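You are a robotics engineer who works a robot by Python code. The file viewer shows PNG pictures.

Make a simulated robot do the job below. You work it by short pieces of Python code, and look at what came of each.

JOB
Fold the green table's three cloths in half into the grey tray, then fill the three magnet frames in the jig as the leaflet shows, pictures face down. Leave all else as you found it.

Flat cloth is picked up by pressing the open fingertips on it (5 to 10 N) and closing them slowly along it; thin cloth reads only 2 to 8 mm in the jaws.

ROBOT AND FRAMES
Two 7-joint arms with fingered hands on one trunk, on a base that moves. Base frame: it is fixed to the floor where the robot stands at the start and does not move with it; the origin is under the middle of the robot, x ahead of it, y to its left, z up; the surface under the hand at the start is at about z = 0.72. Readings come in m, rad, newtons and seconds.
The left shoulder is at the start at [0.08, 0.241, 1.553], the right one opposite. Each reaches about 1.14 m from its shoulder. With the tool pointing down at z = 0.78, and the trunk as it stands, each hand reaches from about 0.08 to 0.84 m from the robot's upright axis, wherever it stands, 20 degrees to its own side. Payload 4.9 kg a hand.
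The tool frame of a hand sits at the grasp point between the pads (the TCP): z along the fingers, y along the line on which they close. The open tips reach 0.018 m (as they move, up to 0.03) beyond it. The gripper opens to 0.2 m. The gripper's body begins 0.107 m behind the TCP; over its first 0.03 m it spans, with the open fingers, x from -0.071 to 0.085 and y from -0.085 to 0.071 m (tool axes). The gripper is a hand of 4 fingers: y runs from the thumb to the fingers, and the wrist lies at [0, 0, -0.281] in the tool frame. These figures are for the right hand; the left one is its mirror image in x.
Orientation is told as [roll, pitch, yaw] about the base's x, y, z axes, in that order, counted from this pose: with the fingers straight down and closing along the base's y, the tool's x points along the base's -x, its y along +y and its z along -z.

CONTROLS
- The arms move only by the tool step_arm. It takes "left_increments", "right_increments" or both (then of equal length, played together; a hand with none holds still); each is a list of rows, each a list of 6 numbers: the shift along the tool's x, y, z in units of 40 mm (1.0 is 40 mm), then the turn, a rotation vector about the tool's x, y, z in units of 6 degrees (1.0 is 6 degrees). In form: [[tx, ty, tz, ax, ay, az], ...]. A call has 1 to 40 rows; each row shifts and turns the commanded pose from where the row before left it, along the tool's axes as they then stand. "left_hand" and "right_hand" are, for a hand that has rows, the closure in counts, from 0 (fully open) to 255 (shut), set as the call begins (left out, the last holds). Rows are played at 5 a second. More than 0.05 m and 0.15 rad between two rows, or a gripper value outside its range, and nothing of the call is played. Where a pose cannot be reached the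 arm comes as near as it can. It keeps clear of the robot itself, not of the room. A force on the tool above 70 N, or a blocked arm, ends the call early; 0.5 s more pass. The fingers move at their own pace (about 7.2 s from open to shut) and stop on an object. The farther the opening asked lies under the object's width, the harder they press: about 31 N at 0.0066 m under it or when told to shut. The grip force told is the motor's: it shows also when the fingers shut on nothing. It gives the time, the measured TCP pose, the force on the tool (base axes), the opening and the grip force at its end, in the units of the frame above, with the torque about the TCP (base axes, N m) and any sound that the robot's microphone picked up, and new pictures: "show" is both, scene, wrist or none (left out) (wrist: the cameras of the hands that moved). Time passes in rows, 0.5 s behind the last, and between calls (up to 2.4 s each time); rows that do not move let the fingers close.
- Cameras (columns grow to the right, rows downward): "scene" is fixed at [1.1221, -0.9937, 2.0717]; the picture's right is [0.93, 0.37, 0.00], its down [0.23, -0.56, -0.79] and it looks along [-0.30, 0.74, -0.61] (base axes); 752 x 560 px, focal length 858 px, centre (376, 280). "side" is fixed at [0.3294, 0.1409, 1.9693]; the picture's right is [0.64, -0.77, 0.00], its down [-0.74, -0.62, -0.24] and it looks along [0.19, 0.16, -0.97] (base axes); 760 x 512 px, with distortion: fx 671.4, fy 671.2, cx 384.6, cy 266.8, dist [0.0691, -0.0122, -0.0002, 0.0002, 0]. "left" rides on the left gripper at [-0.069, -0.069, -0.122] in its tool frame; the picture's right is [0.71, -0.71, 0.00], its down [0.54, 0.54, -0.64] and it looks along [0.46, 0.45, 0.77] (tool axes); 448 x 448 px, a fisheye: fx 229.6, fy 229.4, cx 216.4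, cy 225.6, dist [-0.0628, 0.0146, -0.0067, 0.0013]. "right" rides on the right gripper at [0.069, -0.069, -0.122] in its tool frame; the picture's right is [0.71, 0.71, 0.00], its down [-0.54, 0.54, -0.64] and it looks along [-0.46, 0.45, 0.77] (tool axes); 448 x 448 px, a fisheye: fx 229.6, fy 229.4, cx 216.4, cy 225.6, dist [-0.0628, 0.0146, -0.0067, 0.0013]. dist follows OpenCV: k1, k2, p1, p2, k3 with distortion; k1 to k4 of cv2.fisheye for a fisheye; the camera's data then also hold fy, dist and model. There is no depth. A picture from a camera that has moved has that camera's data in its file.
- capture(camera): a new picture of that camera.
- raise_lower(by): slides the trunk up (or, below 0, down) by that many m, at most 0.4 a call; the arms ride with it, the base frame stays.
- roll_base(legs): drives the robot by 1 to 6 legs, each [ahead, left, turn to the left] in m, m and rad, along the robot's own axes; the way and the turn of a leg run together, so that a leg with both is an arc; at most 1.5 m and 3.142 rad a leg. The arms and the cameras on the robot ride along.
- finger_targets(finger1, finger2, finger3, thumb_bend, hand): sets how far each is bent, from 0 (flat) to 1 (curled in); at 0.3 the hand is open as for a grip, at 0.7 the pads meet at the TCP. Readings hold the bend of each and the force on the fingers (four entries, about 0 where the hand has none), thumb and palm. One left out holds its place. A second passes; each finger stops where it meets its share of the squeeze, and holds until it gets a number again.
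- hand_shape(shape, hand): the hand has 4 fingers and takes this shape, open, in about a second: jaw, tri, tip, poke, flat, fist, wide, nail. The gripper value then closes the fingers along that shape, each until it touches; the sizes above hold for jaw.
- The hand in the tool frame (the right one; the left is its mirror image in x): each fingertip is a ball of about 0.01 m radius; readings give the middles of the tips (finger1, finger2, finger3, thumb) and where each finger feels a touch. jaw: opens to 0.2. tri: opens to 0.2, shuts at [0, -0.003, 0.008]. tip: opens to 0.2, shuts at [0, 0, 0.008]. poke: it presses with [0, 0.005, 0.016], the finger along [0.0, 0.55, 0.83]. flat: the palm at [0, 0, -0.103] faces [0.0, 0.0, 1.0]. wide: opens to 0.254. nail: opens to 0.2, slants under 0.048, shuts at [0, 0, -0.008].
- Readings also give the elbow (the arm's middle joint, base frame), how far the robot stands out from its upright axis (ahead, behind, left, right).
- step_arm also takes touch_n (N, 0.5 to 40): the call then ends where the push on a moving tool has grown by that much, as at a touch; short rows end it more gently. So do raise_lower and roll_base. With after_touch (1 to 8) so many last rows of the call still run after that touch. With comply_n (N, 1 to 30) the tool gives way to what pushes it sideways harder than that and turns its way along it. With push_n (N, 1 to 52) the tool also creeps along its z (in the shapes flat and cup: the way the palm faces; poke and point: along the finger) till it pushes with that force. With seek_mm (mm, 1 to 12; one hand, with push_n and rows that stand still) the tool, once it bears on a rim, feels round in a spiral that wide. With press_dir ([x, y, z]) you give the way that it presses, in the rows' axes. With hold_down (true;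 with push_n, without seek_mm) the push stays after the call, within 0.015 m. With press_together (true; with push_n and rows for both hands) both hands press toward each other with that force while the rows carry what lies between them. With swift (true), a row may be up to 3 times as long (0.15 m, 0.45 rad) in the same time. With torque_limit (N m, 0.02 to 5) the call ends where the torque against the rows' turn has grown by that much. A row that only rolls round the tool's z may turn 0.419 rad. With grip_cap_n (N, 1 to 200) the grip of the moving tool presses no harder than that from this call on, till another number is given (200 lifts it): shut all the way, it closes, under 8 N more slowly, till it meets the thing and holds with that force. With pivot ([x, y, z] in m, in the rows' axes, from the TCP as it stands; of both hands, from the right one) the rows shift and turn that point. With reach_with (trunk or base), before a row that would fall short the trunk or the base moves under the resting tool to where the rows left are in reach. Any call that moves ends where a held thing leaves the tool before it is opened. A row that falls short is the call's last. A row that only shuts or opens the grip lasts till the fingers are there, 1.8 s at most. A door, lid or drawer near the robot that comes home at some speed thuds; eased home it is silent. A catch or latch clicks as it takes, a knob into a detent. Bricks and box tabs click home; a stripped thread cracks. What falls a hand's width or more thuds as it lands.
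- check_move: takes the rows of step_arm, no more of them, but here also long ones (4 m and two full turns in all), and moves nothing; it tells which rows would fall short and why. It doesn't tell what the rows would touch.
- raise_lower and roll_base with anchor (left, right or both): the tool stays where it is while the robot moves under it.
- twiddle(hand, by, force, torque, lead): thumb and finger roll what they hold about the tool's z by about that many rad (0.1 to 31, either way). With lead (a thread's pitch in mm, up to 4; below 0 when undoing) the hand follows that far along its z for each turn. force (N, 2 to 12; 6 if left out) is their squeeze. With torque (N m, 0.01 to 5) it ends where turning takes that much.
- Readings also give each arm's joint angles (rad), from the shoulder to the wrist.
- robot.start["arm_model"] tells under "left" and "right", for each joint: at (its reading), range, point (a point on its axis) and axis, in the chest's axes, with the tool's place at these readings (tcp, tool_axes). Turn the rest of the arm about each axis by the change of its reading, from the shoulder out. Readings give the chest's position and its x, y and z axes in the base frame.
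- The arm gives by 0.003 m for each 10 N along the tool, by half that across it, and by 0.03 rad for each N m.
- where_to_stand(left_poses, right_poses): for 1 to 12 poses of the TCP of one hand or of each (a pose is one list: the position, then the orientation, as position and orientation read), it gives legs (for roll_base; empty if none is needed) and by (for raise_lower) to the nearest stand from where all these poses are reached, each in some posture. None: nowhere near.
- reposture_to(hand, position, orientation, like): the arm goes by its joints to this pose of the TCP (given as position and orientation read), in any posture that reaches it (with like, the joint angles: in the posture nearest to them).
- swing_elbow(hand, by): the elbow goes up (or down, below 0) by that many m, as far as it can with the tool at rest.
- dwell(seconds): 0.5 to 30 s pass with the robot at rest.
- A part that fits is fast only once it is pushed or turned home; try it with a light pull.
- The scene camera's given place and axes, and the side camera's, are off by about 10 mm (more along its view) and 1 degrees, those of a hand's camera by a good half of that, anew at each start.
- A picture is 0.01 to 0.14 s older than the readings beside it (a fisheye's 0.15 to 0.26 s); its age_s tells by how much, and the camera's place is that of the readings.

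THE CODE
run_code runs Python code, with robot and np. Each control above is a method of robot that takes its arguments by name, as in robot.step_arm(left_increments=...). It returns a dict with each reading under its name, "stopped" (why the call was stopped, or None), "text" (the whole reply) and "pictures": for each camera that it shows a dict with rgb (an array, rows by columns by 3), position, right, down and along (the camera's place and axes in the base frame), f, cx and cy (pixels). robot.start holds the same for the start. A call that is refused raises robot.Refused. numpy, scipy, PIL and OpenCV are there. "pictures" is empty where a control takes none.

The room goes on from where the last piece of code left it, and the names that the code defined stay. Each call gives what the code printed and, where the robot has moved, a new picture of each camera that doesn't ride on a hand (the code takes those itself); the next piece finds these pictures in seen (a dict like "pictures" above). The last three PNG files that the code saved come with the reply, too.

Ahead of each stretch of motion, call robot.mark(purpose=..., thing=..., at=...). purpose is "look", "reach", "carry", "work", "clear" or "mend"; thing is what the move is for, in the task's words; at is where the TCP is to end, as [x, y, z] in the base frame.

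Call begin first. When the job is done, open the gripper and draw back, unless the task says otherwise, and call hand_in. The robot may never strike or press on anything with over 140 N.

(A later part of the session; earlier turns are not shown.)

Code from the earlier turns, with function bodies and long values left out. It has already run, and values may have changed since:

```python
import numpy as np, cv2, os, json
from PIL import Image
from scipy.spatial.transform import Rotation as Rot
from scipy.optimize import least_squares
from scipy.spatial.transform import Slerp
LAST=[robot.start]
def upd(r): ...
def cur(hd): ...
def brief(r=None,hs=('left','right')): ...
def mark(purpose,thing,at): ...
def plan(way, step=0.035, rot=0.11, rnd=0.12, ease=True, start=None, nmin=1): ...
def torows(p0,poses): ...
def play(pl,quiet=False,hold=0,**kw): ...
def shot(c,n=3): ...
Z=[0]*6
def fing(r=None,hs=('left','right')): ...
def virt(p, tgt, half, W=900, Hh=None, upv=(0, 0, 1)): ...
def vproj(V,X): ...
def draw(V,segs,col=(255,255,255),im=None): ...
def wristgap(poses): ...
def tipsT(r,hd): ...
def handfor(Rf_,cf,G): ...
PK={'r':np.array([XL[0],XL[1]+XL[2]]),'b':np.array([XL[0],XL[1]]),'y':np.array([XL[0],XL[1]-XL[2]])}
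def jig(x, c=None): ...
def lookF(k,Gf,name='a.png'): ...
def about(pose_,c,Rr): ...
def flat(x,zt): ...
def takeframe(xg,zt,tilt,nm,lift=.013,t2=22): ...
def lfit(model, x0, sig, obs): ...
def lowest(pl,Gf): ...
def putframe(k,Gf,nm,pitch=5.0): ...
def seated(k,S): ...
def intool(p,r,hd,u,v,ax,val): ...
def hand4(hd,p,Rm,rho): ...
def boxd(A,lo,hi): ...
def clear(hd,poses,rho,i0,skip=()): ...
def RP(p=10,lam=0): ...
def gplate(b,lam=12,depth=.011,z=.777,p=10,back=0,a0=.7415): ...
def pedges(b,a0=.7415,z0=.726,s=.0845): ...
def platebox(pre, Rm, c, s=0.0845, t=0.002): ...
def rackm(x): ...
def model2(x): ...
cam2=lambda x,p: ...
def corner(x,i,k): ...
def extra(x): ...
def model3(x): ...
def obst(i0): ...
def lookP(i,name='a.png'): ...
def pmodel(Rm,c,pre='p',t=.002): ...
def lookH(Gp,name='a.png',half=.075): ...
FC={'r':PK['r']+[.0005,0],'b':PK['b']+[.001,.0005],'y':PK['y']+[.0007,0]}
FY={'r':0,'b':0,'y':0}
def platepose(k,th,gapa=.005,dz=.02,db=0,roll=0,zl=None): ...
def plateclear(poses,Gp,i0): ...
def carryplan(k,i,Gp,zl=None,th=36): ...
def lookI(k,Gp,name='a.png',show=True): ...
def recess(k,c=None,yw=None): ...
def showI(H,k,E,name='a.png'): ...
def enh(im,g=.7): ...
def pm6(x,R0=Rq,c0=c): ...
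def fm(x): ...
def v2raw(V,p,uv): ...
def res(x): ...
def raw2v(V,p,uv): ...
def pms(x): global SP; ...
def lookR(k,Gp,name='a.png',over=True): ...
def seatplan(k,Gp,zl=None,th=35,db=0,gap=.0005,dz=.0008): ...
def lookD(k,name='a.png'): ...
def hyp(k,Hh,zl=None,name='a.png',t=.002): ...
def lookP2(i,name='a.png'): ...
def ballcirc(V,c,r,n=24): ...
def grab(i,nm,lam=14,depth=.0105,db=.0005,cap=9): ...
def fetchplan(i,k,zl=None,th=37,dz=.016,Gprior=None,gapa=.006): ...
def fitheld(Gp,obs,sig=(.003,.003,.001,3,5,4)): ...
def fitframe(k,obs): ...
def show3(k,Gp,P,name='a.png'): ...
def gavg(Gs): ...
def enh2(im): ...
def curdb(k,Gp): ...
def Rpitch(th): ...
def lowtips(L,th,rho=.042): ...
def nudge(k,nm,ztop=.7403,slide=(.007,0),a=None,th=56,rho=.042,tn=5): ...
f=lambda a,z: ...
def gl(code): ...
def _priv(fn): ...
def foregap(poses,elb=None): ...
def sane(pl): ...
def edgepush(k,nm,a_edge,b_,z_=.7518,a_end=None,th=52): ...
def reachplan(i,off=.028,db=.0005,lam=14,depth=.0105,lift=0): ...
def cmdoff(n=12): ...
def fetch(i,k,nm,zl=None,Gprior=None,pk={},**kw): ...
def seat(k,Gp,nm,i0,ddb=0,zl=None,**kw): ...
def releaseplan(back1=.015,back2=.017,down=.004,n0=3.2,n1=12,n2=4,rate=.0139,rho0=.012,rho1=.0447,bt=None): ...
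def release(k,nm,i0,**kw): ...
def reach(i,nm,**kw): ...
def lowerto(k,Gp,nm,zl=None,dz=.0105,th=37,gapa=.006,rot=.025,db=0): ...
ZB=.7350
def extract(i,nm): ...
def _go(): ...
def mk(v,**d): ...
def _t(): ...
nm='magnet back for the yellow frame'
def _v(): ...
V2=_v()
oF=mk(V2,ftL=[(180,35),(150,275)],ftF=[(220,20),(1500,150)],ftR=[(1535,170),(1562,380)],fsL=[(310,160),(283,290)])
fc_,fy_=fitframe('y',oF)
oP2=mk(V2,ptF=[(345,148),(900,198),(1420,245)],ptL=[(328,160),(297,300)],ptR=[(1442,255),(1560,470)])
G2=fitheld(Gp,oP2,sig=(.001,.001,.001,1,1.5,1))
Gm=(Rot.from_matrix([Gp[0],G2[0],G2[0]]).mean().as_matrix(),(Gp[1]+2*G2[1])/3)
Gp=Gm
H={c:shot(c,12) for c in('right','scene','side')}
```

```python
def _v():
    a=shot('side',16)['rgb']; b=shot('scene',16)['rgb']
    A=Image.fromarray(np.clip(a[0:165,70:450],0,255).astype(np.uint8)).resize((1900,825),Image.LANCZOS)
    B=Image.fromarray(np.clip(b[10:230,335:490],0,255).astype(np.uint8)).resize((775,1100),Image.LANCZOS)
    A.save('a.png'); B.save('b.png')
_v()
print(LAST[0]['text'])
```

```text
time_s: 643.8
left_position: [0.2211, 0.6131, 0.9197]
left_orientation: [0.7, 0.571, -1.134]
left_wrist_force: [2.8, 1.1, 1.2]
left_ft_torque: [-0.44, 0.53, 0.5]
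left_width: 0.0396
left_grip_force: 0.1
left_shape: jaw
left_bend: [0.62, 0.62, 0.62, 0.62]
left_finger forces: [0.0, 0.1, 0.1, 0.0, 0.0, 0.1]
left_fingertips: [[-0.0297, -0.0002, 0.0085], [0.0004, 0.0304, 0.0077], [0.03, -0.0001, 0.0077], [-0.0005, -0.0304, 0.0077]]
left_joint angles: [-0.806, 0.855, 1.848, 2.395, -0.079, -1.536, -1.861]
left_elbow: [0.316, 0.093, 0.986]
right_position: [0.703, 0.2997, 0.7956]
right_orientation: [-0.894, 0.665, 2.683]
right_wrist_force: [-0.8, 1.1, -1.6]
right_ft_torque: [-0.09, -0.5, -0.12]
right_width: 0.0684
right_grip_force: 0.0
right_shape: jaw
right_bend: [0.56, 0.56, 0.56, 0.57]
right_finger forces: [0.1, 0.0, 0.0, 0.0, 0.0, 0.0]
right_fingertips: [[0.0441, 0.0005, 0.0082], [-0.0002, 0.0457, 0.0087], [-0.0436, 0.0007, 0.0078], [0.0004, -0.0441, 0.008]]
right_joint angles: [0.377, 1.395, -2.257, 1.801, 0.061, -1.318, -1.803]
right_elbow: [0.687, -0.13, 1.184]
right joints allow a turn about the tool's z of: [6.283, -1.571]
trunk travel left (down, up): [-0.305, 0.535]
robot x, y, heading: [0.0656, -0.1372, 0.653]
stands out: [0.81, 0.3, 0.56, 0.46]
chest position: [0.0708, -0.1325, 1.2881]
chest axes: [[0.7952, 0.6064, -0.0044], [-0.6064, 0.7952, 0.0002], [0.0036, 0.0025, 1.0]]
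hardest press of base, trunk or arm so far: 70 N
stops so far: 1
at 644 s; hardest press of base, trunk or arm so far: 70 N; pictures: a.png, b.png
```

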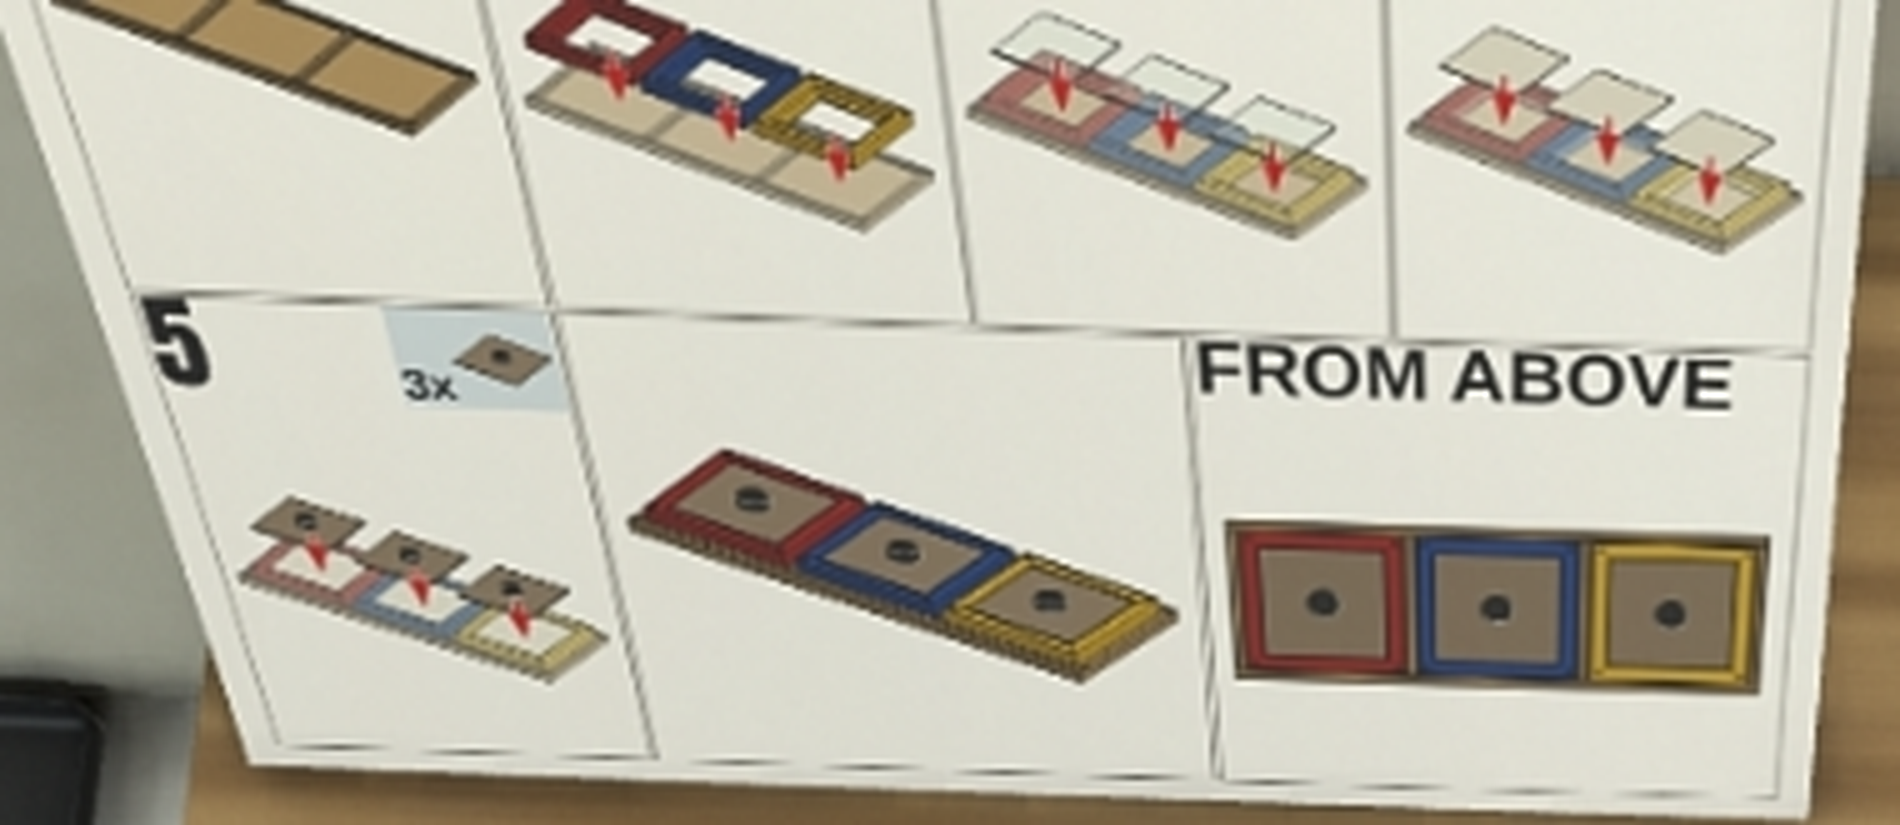

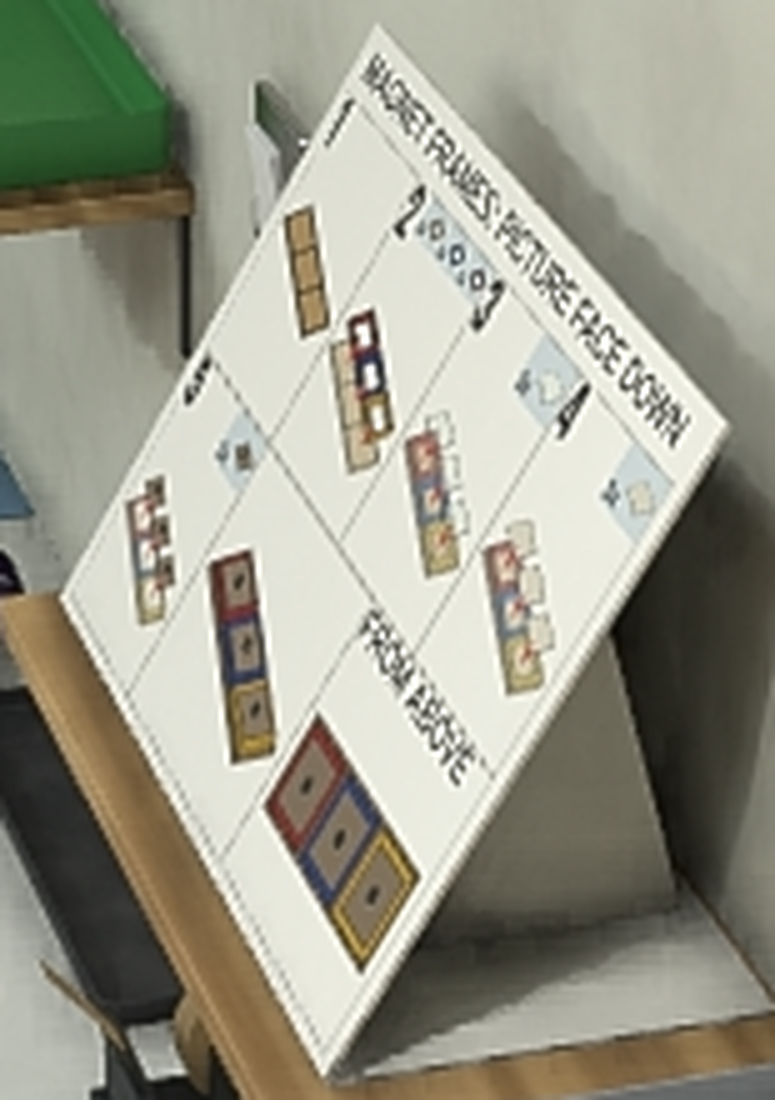

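```python
def magpos():
    o={}
    for k in 'rby':
        pts=[]
        for c in('scene','side'):
            Pc=H[c]; tg=np.r_[PK[k],.7435]; v=virt(Pc,tg,.03,300,300,upv=(1,0,0)); g=v['rgb'].astype(float).mean(2)
            yy,xx=np.mgrid[:300,:300]; m=(g<np.percentile(g[60:240,60:240],5)*.5+np.median(g[60:240,60:240])*.5)&(np.hypot(xx-150,yy-150)<85)
            u=np.array([xx[m].mean(),yy[m].mean()])
            s=least_squares(lambda x:vproj(v,np.array([[x[0],x[1],.7425]]))[0]-u,PK[k]); pts.append(s.x.round(4).tolist())
        o[k]=pts
    return o
print(magpos())
def pressplan0(k,ab,th=54,ztop=.7445):
    p0_,R0_=cur('right'); rho0=.0445; L0_=p0_+R0_@np.array([-rho0/2,rho0/2,.008]); L1_=np.r_[ab,ztop+.011+.009]
    sl=Slerp([0,1],Rot.from_matrix([R0_,Rpitch(th)])); n=13; v=np.ones(n); v[[0,1,-2,-1]]=[.4,.85,.85,.5]; u=np.cumsum(v)/v.sum(); poses=[]; rhos=[]
    for j,s in enumerate(u):
        rho=max(.01,rho0-.0139*.2*(j+1)); Rm=sl(s).as_matrix(); L=L0_+(L1_-L0_)*s+[0,0,.007*np.sin(np.pi*s)]
        poses.append((L-Rm@np.array([-rho/2,rho/2,.008]),Rm)); rhos.append(rho)
    return {'right':(torows((p0_,R0_),poses),poses)},np.array(rhos)
def _t():
    pl,rhos=pressplan0('y',[.7855,-.1945]); P_=pl['right'][1]
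    print(clear('right',P_,rhos,9),clear('right',P_,np.minimum(.0445,rhos+.005),9),foregap(P_),wristgap(P_).min(),sane(pl)); print([p_.round(3).tolist() for p_,_ in P_])
    print(robot.check_move(right_increments=pl['right'][0])['text'])
    for k in 'rby':
        q=[lowtips(np.r_[PK[k],z_],54,.01) for z_ in(.768,.755)]; print(k,clear('right',q,.01,9),foregap(q),wristgap(q))
_t()
```

```text
{'r': [[0.7838, 0.0335], [0.7847, 0.0373]], 'b': [[0.7817, -0.082], [0.7837, -0.0804]], 'y': [[0.7854, -0.1969], [0.785, -0.1968]]}
{'jig': 0.023, 'frames': 0.0128} {'table': 0.0297, 'jig': 0.0209, 'frames': 0.0107} [0.15  0.146 0.14  0.134 0.126 0.118 0.11  0.101 0.091 0.082 0.073 0.065 0.061] 0.069 0.0012
[[0.741, -0.193, 0.795], [0.745, -0.193, 0.794], [0.749, -0.193, 0.794], [0.754, -0.193, 0.793], [0.758, -0.194, 0.793], [0.762, -0.194, 0.791], [0.766, -0.194, 0.79], [0.77, -0.194, 0.788], [0.774, -0.194, 0.785], [0.778, -0.194, 0.782], [0.782, -0.194, 0.779], [0.785, -0.194, 0.777], [0.787, -0.194, 0.775]]
every row is in reach
right fingertips at the last pose, as now bent (base frame): [[0.784, 0.322, 0.786], [0.744, 0.29, 0.749], [0.706, 0.34, 0.75], [0.746, 0.371, 0.786]]
r {'table': 0.0235, 'jig': 0.0135, 'frames': 0.0033} [0.059 0.066] [0.067 0.078]
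b {'table': 0.0235, 'jig': 0.0135, 'frames': 0.0033} [0.059 0.066] [0.067 0.078]
y {'table': 0.0235, 'jig': 0.0135, 'frames': 0.0033} [0.059 0.066] [0.067 0.078]
at 644 s; hardest press of base, trunk or arm so far: 70 N; pictures: scene, side
```

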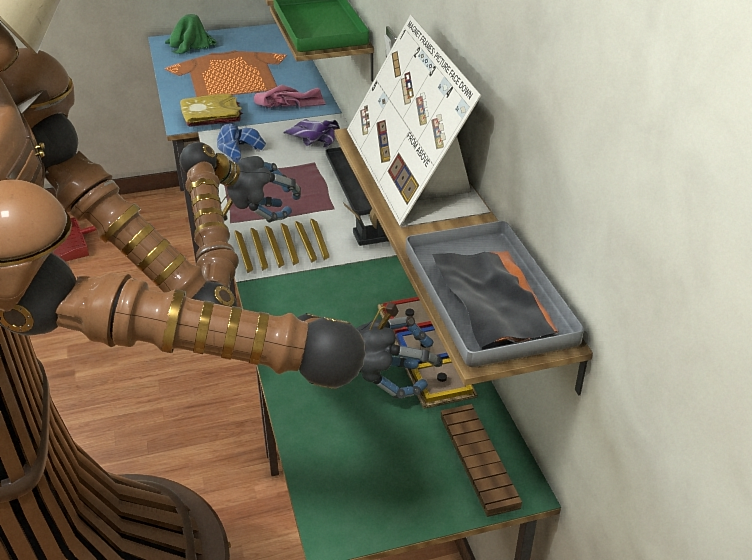

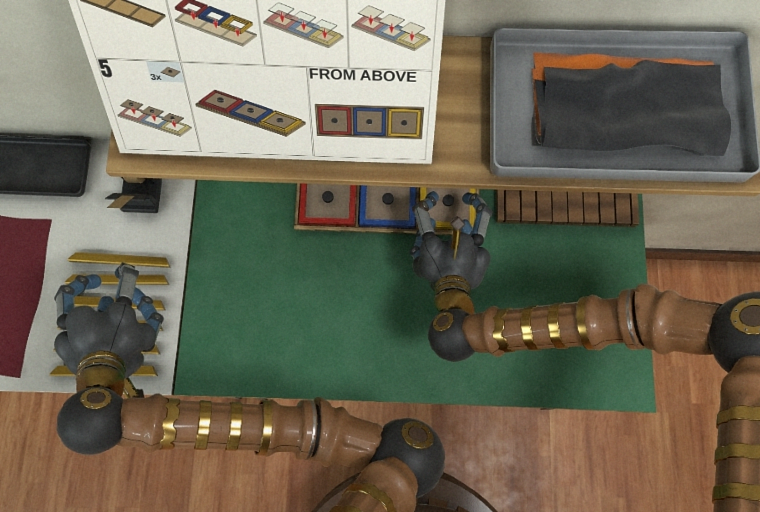

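```python
def _go():
    pl,rhos=pressplan0('y',[.7855,-.1952],th=53); P_=pl['right'][1]; print(sane(pl),foregap(P_).min())
    mark('reach','magnet back in the yellow frame',P_[-1][0]); r=play(pl,right_hand=255,grip_cap_n=200); fing(hs=['right']); print(tipsT(r,'right').round(4)); return r
r=_go()
def lookM(k,name='a.png'):
    Hh={c:shot(c,12) for c in('right','scene','side')}; tg=np.r_[PK[k],.7445]
    vs_=[virt(Hh['right'],tg,.07,900,900,upv=(1,0,0)),virt(Hh['scene'],tg,.08,900,900)]
    ring=[tg+.011*np.array([np.cos(t_),np.sin(t_),0]) for t_ in np.linspace(0,2*np.pi,9)]; E=[[ring[j],ring[j+1]] for j in range(8)]
    Image.fromarray(np.hstack([draw(v,E,im=enh(v['rgb']),col=(255,0,255)) for v in vs_])).save(name); return Hh,vs_
Hy0,vy0=lookM('y')
```

```text
0.0019 0.065
t 646.8 stopped: None
  right p [ 0.7866 -0.1949  0.7755] z [ 0.604  0.003 -0.797] y [-0.563 -0.706 -0.429] F [-1.3  2.1  1. ] w 0.0 g 2.9 elb [ 0.48 -0.51  1.24] q [ 0.34  1.51 -2.17  1.59  0.68 -0.94 -2.16]
  >> right joints allow a turn about the tool's z of: [6.283, -1.222]
  >> hardest press of base, trunk or arm so far: 70 N
  >> stops so far: 1
   right ff [0.0, 0.0, 0.1, 0.0, 0.1, 0.0] tips [[0.0092, 0.0013, 0.0102], [0.0002, 0.014, 0.0103], [-0.0103, 0.0009, 0.0108], [0.0003, -0.012, 0.0103]]
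[[ 0.7972 -0.2023  0.7707]
 [ 0.785  -0.2049  0.7614]
 [ 0.7868 -0.1882  0.7621]
 [ 0.7997 -0.1866  0.7726]]
at 647 s; hardest press of base, trunk or arm so far: 70 N; pictures: scene, side, a.png
```

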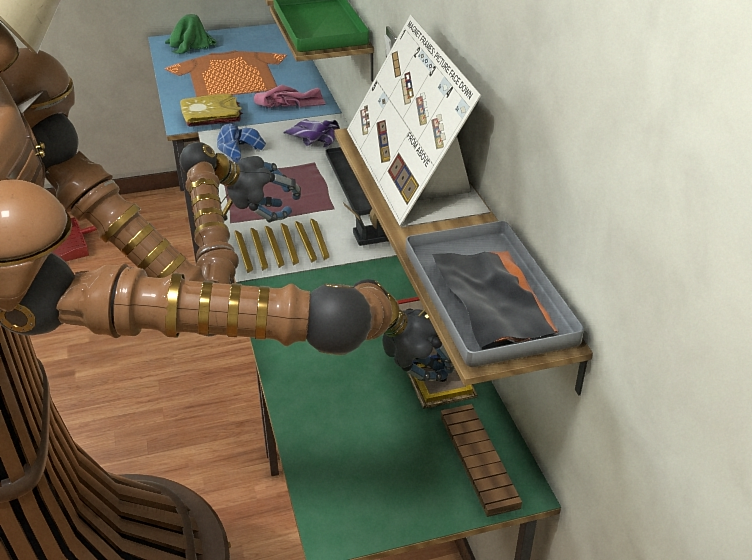

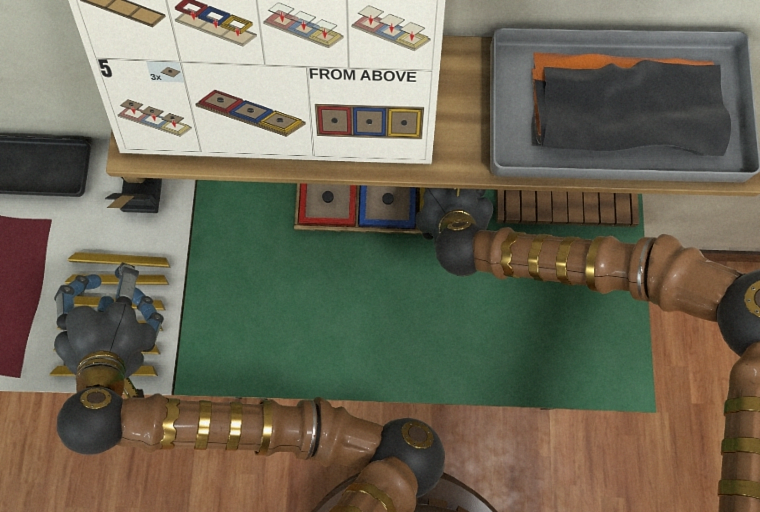

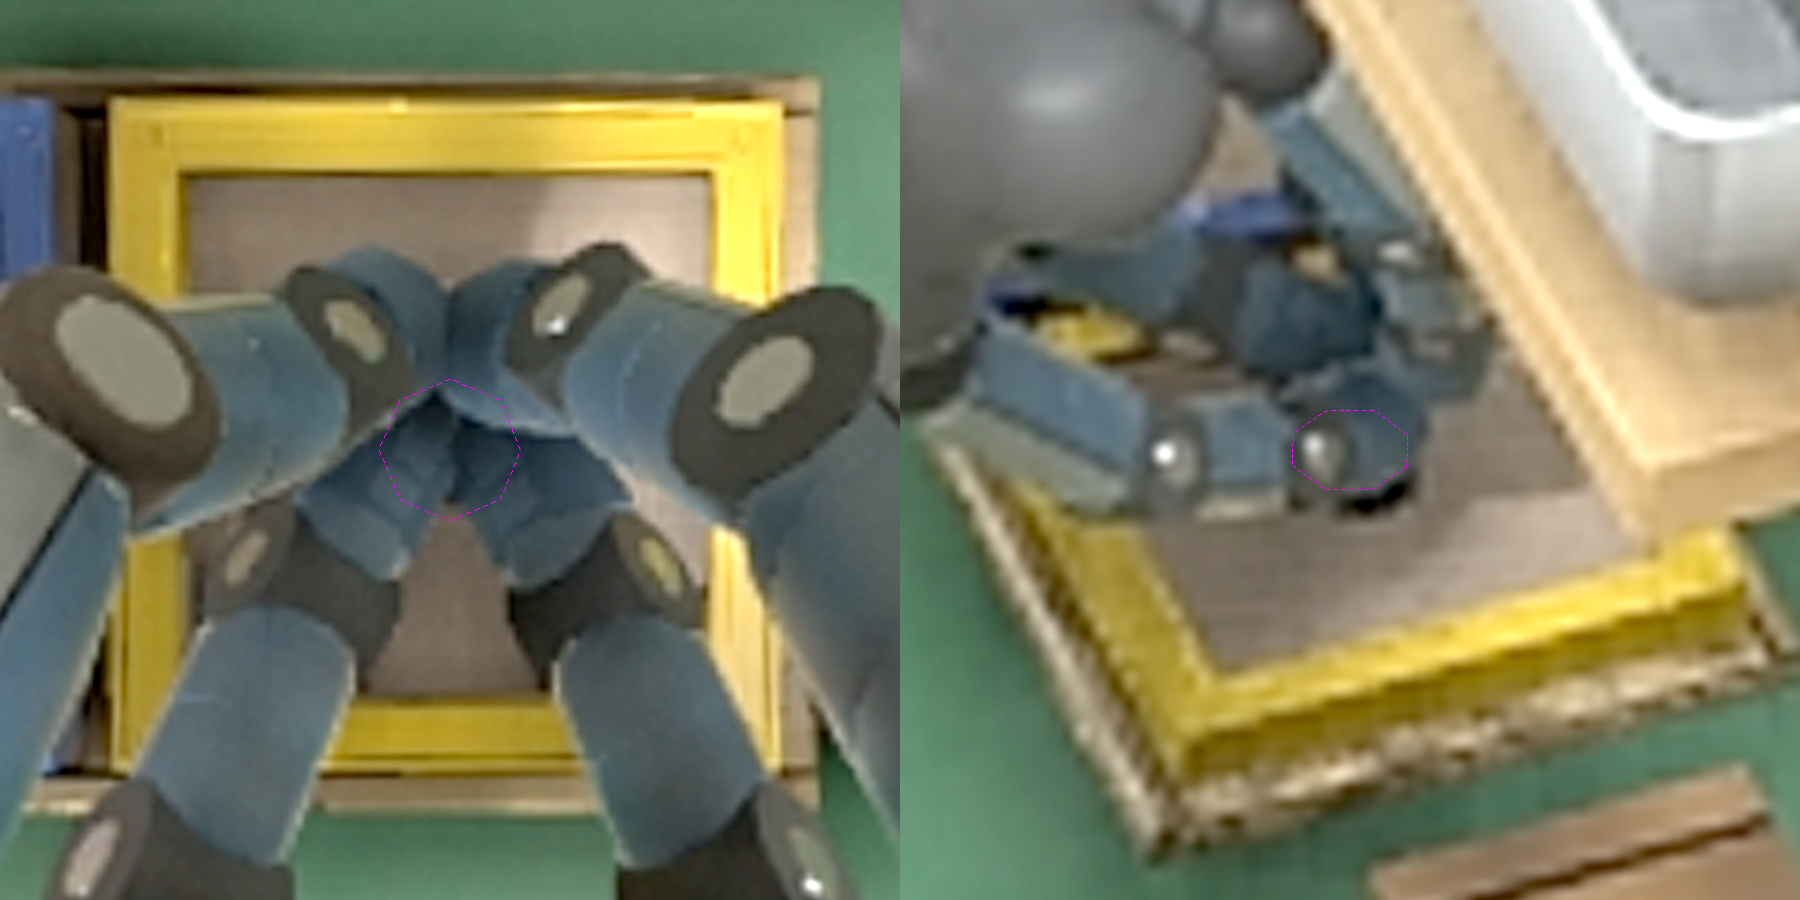

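```python
def touchM(k,db=0,dz=.012):
    p0_,R0_=cur('right'); pl=plan({'right':[(p0_+[0,db,-.004],R0_),(p0_+[0,db,-dz],R0_)]},step=.002,ease=False)
    mark('work','magnet back in the %s frame'%{'r':'red','b':'blue','y':'yellow'}[k],p0_+[0,db,-.008]); r=play(pl,touch_n=6); fing(hs=['right']); print(tipsT(r,'right').round(4)); return r
def pressM(F,n=6):
    p0_,R0_=cur('right'); d=(R0_.T@np.array([0,0,-1.])).round(4).tolist()
    r=upd(robot.step_arm(right_increments=[Z]*n,push_n=F,press_dir=d)); brief(r,['right']); fing(hs=['right']); print(tipsT(r,'right').round(4)); print([l for l in r['text'].split('\n') if 'sound' in l.lower() or 'click' in l.lower() or 'push' in l.lower()]); return r
r=touchM('y',db=.001)
if r['stopped']: r=pressM(20)
```

```text
t 648.4 stopped: stopped in row 6 (right hand): the force on the tool changed by as much as was asked; the commanded pose now lies on the row's line, as far along as the tool got
  right p [ 0.7867 -0.194   0.7709] z [ 0.605  0.002 -0.797] y [-0.563 -0.707 -0.429] F [-0.9  1.3  2.8] w 0.0 g 3.4 elb [ 0.48 -0.51  1.23] q [ 0.34  1.5  -2.17  1.58  0.67 -0.94 -2.16]
  >> right joints allow a turn about the tool's z of: [6.283, -1.222]
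  >> hardest press of base, trunk or arm so far: 70 N
  >> stops so far: 1
  >> stopped in row 6 (right hand): the force on the tool changed by as much as was asked; the commanded pose now lies on the row's line, as far along as the tool got
   right ff [0.0, 0.0, 0.1, 0.0, 0.0, 0.0] tips [[0.0091, 0.0, 0.0093], [0.0001, 0.0135, 0.0091], [-0.0103, 0.0009, 0.0108], [-0.001, -0.0115, 0.0096]]
[[ 0.7975 -0.2004  0.7674]
 [ 0.7847 -0.2036  0.7579]
 [ 0.787  -0.1873  0.7575]
 [ 0.7985 -0.1851  0.7678]]
t 650.1 stopped: None
  right p [ 0.7864 -0.1931  0.7653] z [ 0.606  0.    -0.795] y [-0.562 -0.708 -0.428] F [-3.  -1.3 18.3] w 0.005 g 3.2 elb [ 0.48 -0.51  1.23] q [ 0.33  1.49 -2.17  1.56  0.66 -0.94 -2.16]
  >> right joints allow a turn about the tool's z of: [6.283, -1.222]
  >> hardest press of base, trunk or arm so far: 70 N
  >> stops so far: 1
   right ff [0.1, 17.7, 14.7, 0.1, 0.0, 0.0] tips [[0.0108, -0.0023, 0.0098], [0.0024, 0.0105, 0.0058], [-0.0079, -0.0012, 0.0078], [0.0002, -0.0129, 0.0077]]
[[ 0.7997 -0.1991  0.7631]
 [ 0.7854 -0.2022  0.7572]
 [ 0.7874 -0.1867  0.7562]
 [ 0.7984 -0.1841  0.7648]]
[]
at 650 s; hardest press of base, trunk or arm so far: 70 N; pictures: scene, side
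```

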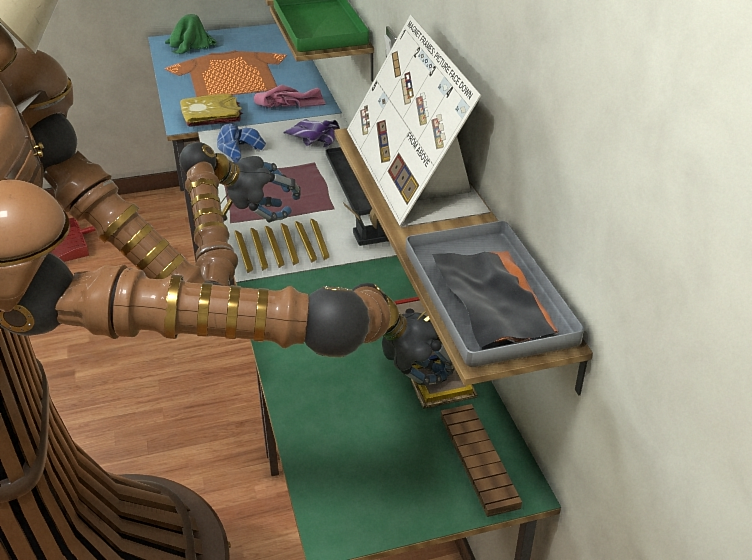

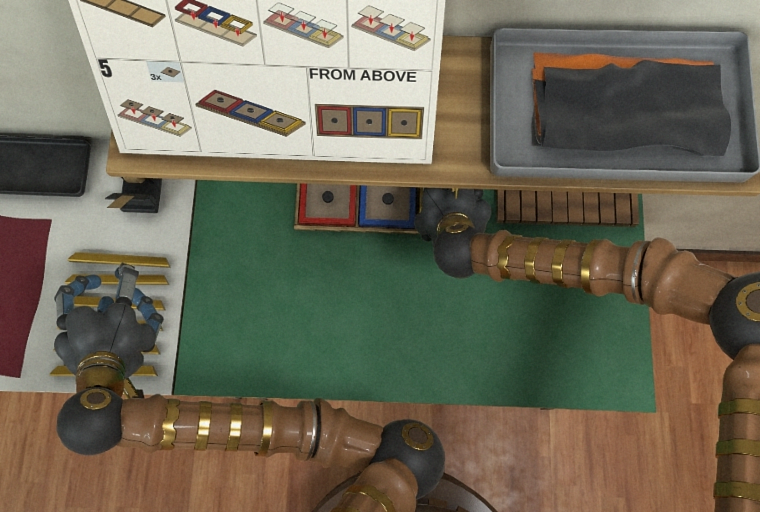

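```python
r=pressM(47,n=7); print(r['text']); Hy1,vy1=lookM('y')
```

```text
t 652.0 stopped: None
  right p [ 0.7875 -0.1923  0.7544] z [ 0.608  0.003 -0.794] y [-0.559 -0.708 -0.431] F [-5.7 -0.  40.6] w 0.0112 g 3.2 elb [ 0.48 -0.5   1.22] q [ 0.32  1.47 -2.18  1.53  0.65 -0.92 -2.16]
  >> right joints allow a turn about the tool's z of: [6.283, -1.222]
  >> hardest press of base, trunk or arm so far: 70 N
  >> stops so far: 1
   right ff [0.0, 33.4, 35.5, 0.0, 0.1, 0.0] tips [[0.0136, -0.0082, 0.0081], [0.0109, 0.0054, 0.0], [0.0001, -0.0055, 0.0003], [0.0005, -0.0188, 0.0095]]
[[ 0.8047 -0.1961  0.7573]
 [ 0.7907 -0.2038  0.7567]
 [ 0.7908 -0.1885  0.7566]
 [ 0.8041 -0.1793  0.7552]]
[]
time_s: 652.0
left_position: [0.2201, 0.6126, 0.9202]
left_orientation: [0.702, 0.571, -1.134]
left_wrist_force: [2.6, 1.1, 1.3]
left_mean force: [2.62, 1.14, 1.15]
left_ft_torque: [-0.23, 0.58, 0.41]
left_width: 0.0396
left_grip_force: 0.0
left_shape: jaw
left_bend: [0.62, 0.62, 0.62, 0.62]
left_finger forces: [0.1, 0.1, 0.0, 0.0, 0.0, 0.0]
left_fingertips: [[-0.0297, -0.0002, 0.0085], [0.0004, 0.0304, 0.0077], [0.03, -0.0001, 0.0077], [-0.0005, -0.0304, 0.0077]]
left_joint angles: [-0.806, 0.855, 1.847, 2.388, -0.082, -1.531, -1.859]
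left_elbow: [0.316, 0.093, 0.987]
right_position: [0.7406, 0.3297, 0.7544]
right_orientation: [-0.497, 0.443, 2.903]
right_wrist_force: [-4.5, -3.5, 40.6]
right_mean force: [-4.31, -3.01, 36.1]
right_ft_torque: [-0.29, -0.2, 0.23]
right_width: 0.0112
right_grip_force: 3.2
right_shape: jaw
right_bend: [0.68, 0.74, 0.75, 0.68]
right_finger forces: [0.0, 33.4, 35.5, 0.0, 0.1, 0.0]
right_fingertips: [[0.0136, -0.0082, 0.0081], [0.0109, 0.0054, 0.0], [0.0001, -0.0055, 0.0003], [0.0005, -0.0188, 0.0095]]
right_touch: [-, [0.0059, 0.0068, 0.0054], [-0.0015, -0.002, 0.0042], -]
right_joint angles: [0.325, 1.466, -2.18, 1.534, 0.651, -0.922, -2.162]
right_elbow: [0.684, -0.105, 1.218]
right joints allow a turn about the tool's z of: [6.283, -1.222]
trunk travel left (down, up): [-0.306, 0.534]
robot x, y, heading: [0.0656, -0.1372, 0.653]
stands out: [0.85, 0.3, 0.56, 0.44]
chest position: [0.0671, -0.135, 1.2883]
chest axes: [[0.7952, 0.6063, -0.0008], [-0.6063, 0.7952, -0.0001], [0.0006, 0.0005, 1.0]]
hardest press of base, trunk or arm so far: 70 N
stops so far: 1
at 654 s; hardest press of base, trunk or arm so far: 70 N; pictures: scene, side, a.png
```

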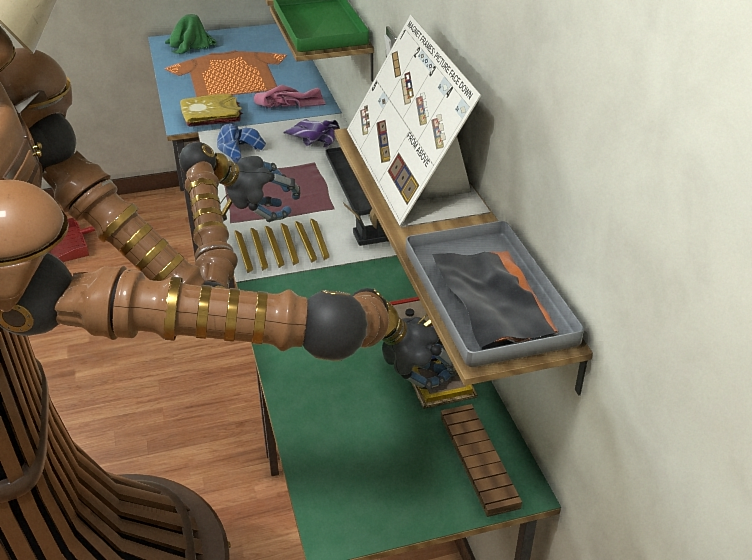

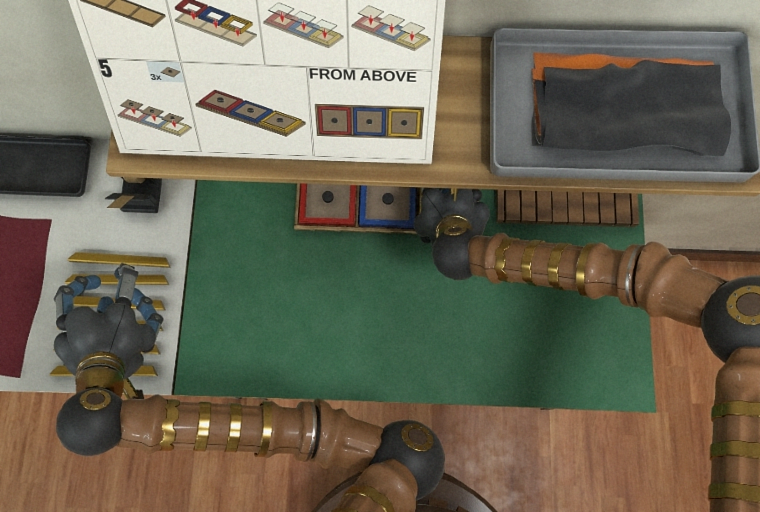

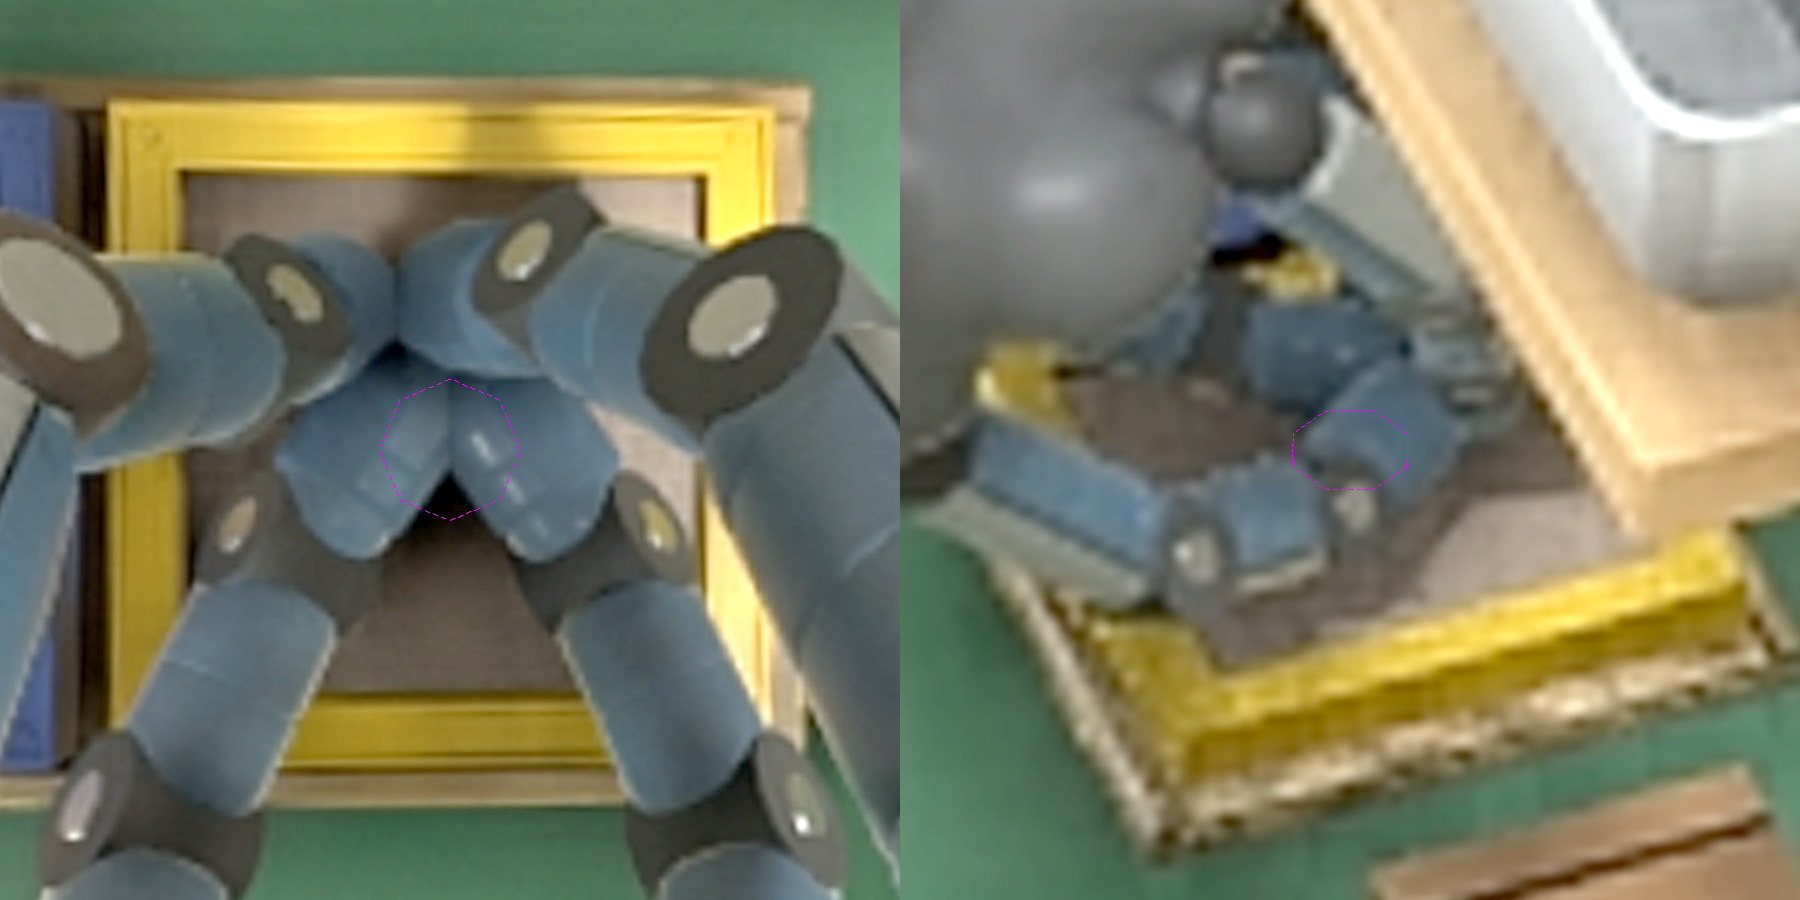

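```python
r=pressM(50,n=5); print(r['right_touch'])
```

```text
t 657.8 stopped: None
  right p [ 0.788  -0.1903  0.7489] z [ 0.626  0.015 -0.779] y [-0.548 -0.703 -0.454] F [-5.5  3.4 48. ] w 0.0014 g 31.4 elb [ 0.47 -0.5   1.21] q [ 0.33  1.44 -2.18  1.53  0.6  -0.92 -2.13]
  >> right joints allow a turn about the tool's z of: [6.283, -1.222]
  >> hardest press of base, trunk or arm so far: 70 N
  >> stops so far: 1
   right ff [0.0, 0.1, 0.0, 0.0, 59.6, 0.0] tips [[0.0148, -0.01, 0.0117], [0.0163, 0.002, -0.0002], [0.0056, -0.0056, -0.0035], [0.0007, -0.0157, 0.0104]]
[[ 0.809  -0.1936  0.7507]
 [ 0.7958 -0.2033  0.7552]
 [ 0.792  -0.1904  0.7566]
 [ 0.8035 -0.1796  0.7482]]
[]
[None, None, None, [-0.0027, -0.015, 0.0115]]
at 658 s; hardest press of base, trunk or arm so far: 70 N; pictures: scene, side
```

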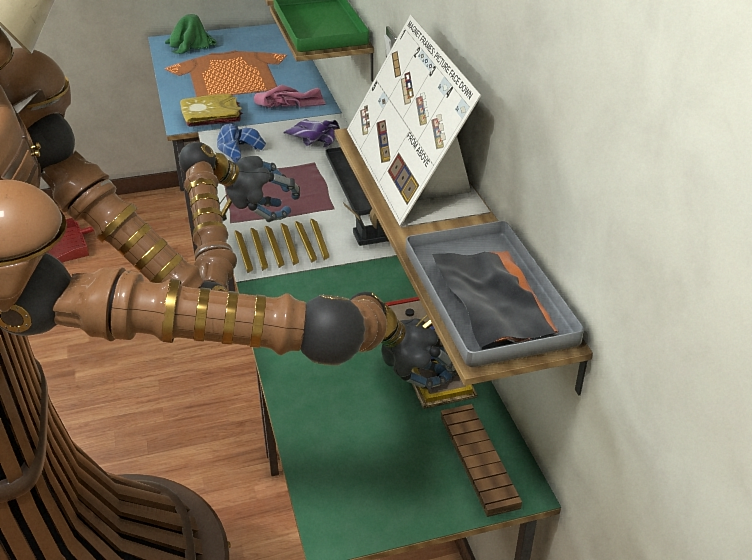

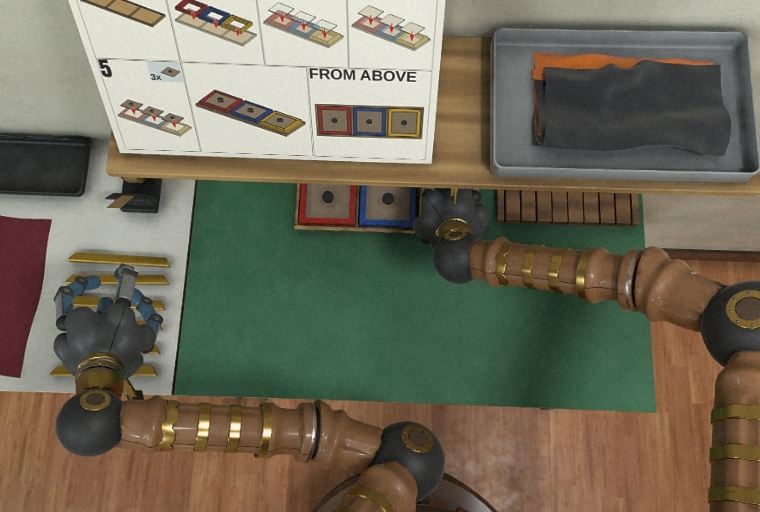

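```python
print(cmdoff())
```

```text
[-0.0012 -0.0032 -0.0231]
at 658 s; hardest press of base, trunk or arm so far: 70 N; pictures: scene, side
```

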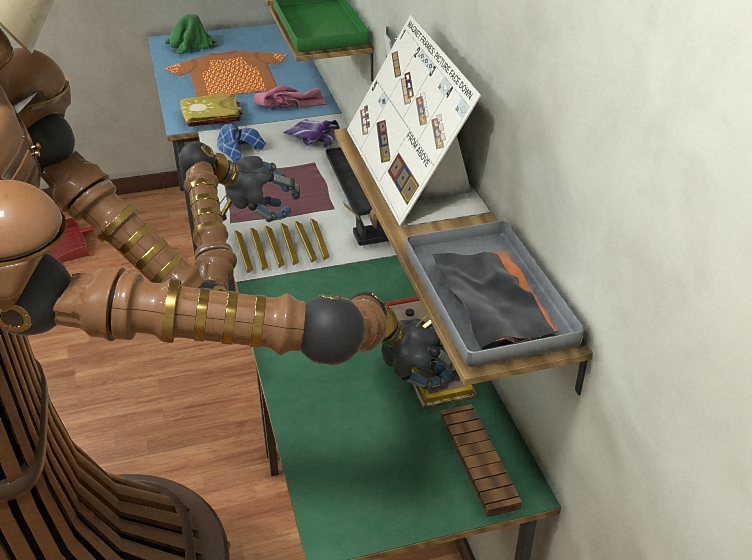

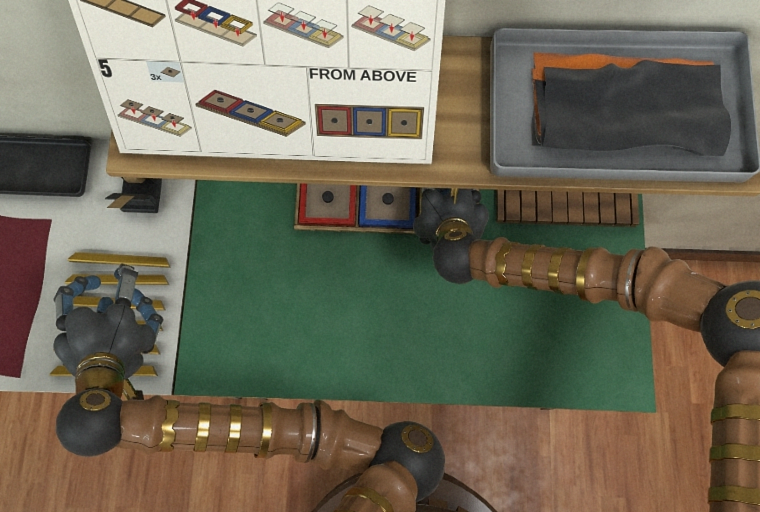

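```python
def liftM(k,ab,z1=.7765):
    p0_=cur('right')[0]+cmdoff(); Rm=Rpitch(53); p1_=np.r_[ab,z1]
    pl=plan({'right':[(p1_,Rm)]},step=.008,start={'right':(p0_,Rm)}); print(len(pl['right'][0]),sane(pl),foregap(pl['right'][1]).min())
    mark('clear','magnet back in the %s frame'%{'r':'red','b':'blue','y':'yellow'}[k],p1_); r=play(pl); fing(hs=['right']); print(tipsT(r,'right').round(4)); return r
r=liftM('y',[.7866,-.1940]); Hy2,vy2=lookM('y')
```

```text
8 0.001 0.059
t 660.6 stopped: None
  right p [ 0.7863 -0.1934  0.7772] z [ 0.601  0.001 -0.8  ] y [-0.563 -0.71  -0.423] F [-0.2  1.8 -0.9] w 0.0 g 3.0 elb [ 0.48 -0.51  1.24] q [ 0.34  1.51 -2.16  1.59  0.69 -0.95 -2.17]
  >> right joints allow a turn about the tool's z of: [6.283, -1.222]
  >> hardest press of base, trunk or arm so far: 70 N
  >> stops so far: 1
   right ff [0.1, 0.1, 0.1, 0.0, 0.1, 0.0] tips [[0.013, -0.0054, 0.0122], [0.0093, 0.0117, 0.0098], [0.0016, 0.0015, 0.0009], [0.0005, -0.0126, 0.0108]]
[[ 0.8041 -0.1987  0.7753]
 [ 0.7909 -0.2083  0.7684]
 [ 0.7869 -0.1956  0.7765]
 [ 0.8002 -0.1848  0.7741]]
at 661 s; hardest press of base, trunk or arm so far: 70 N; pictures: scene, side, a.png
```

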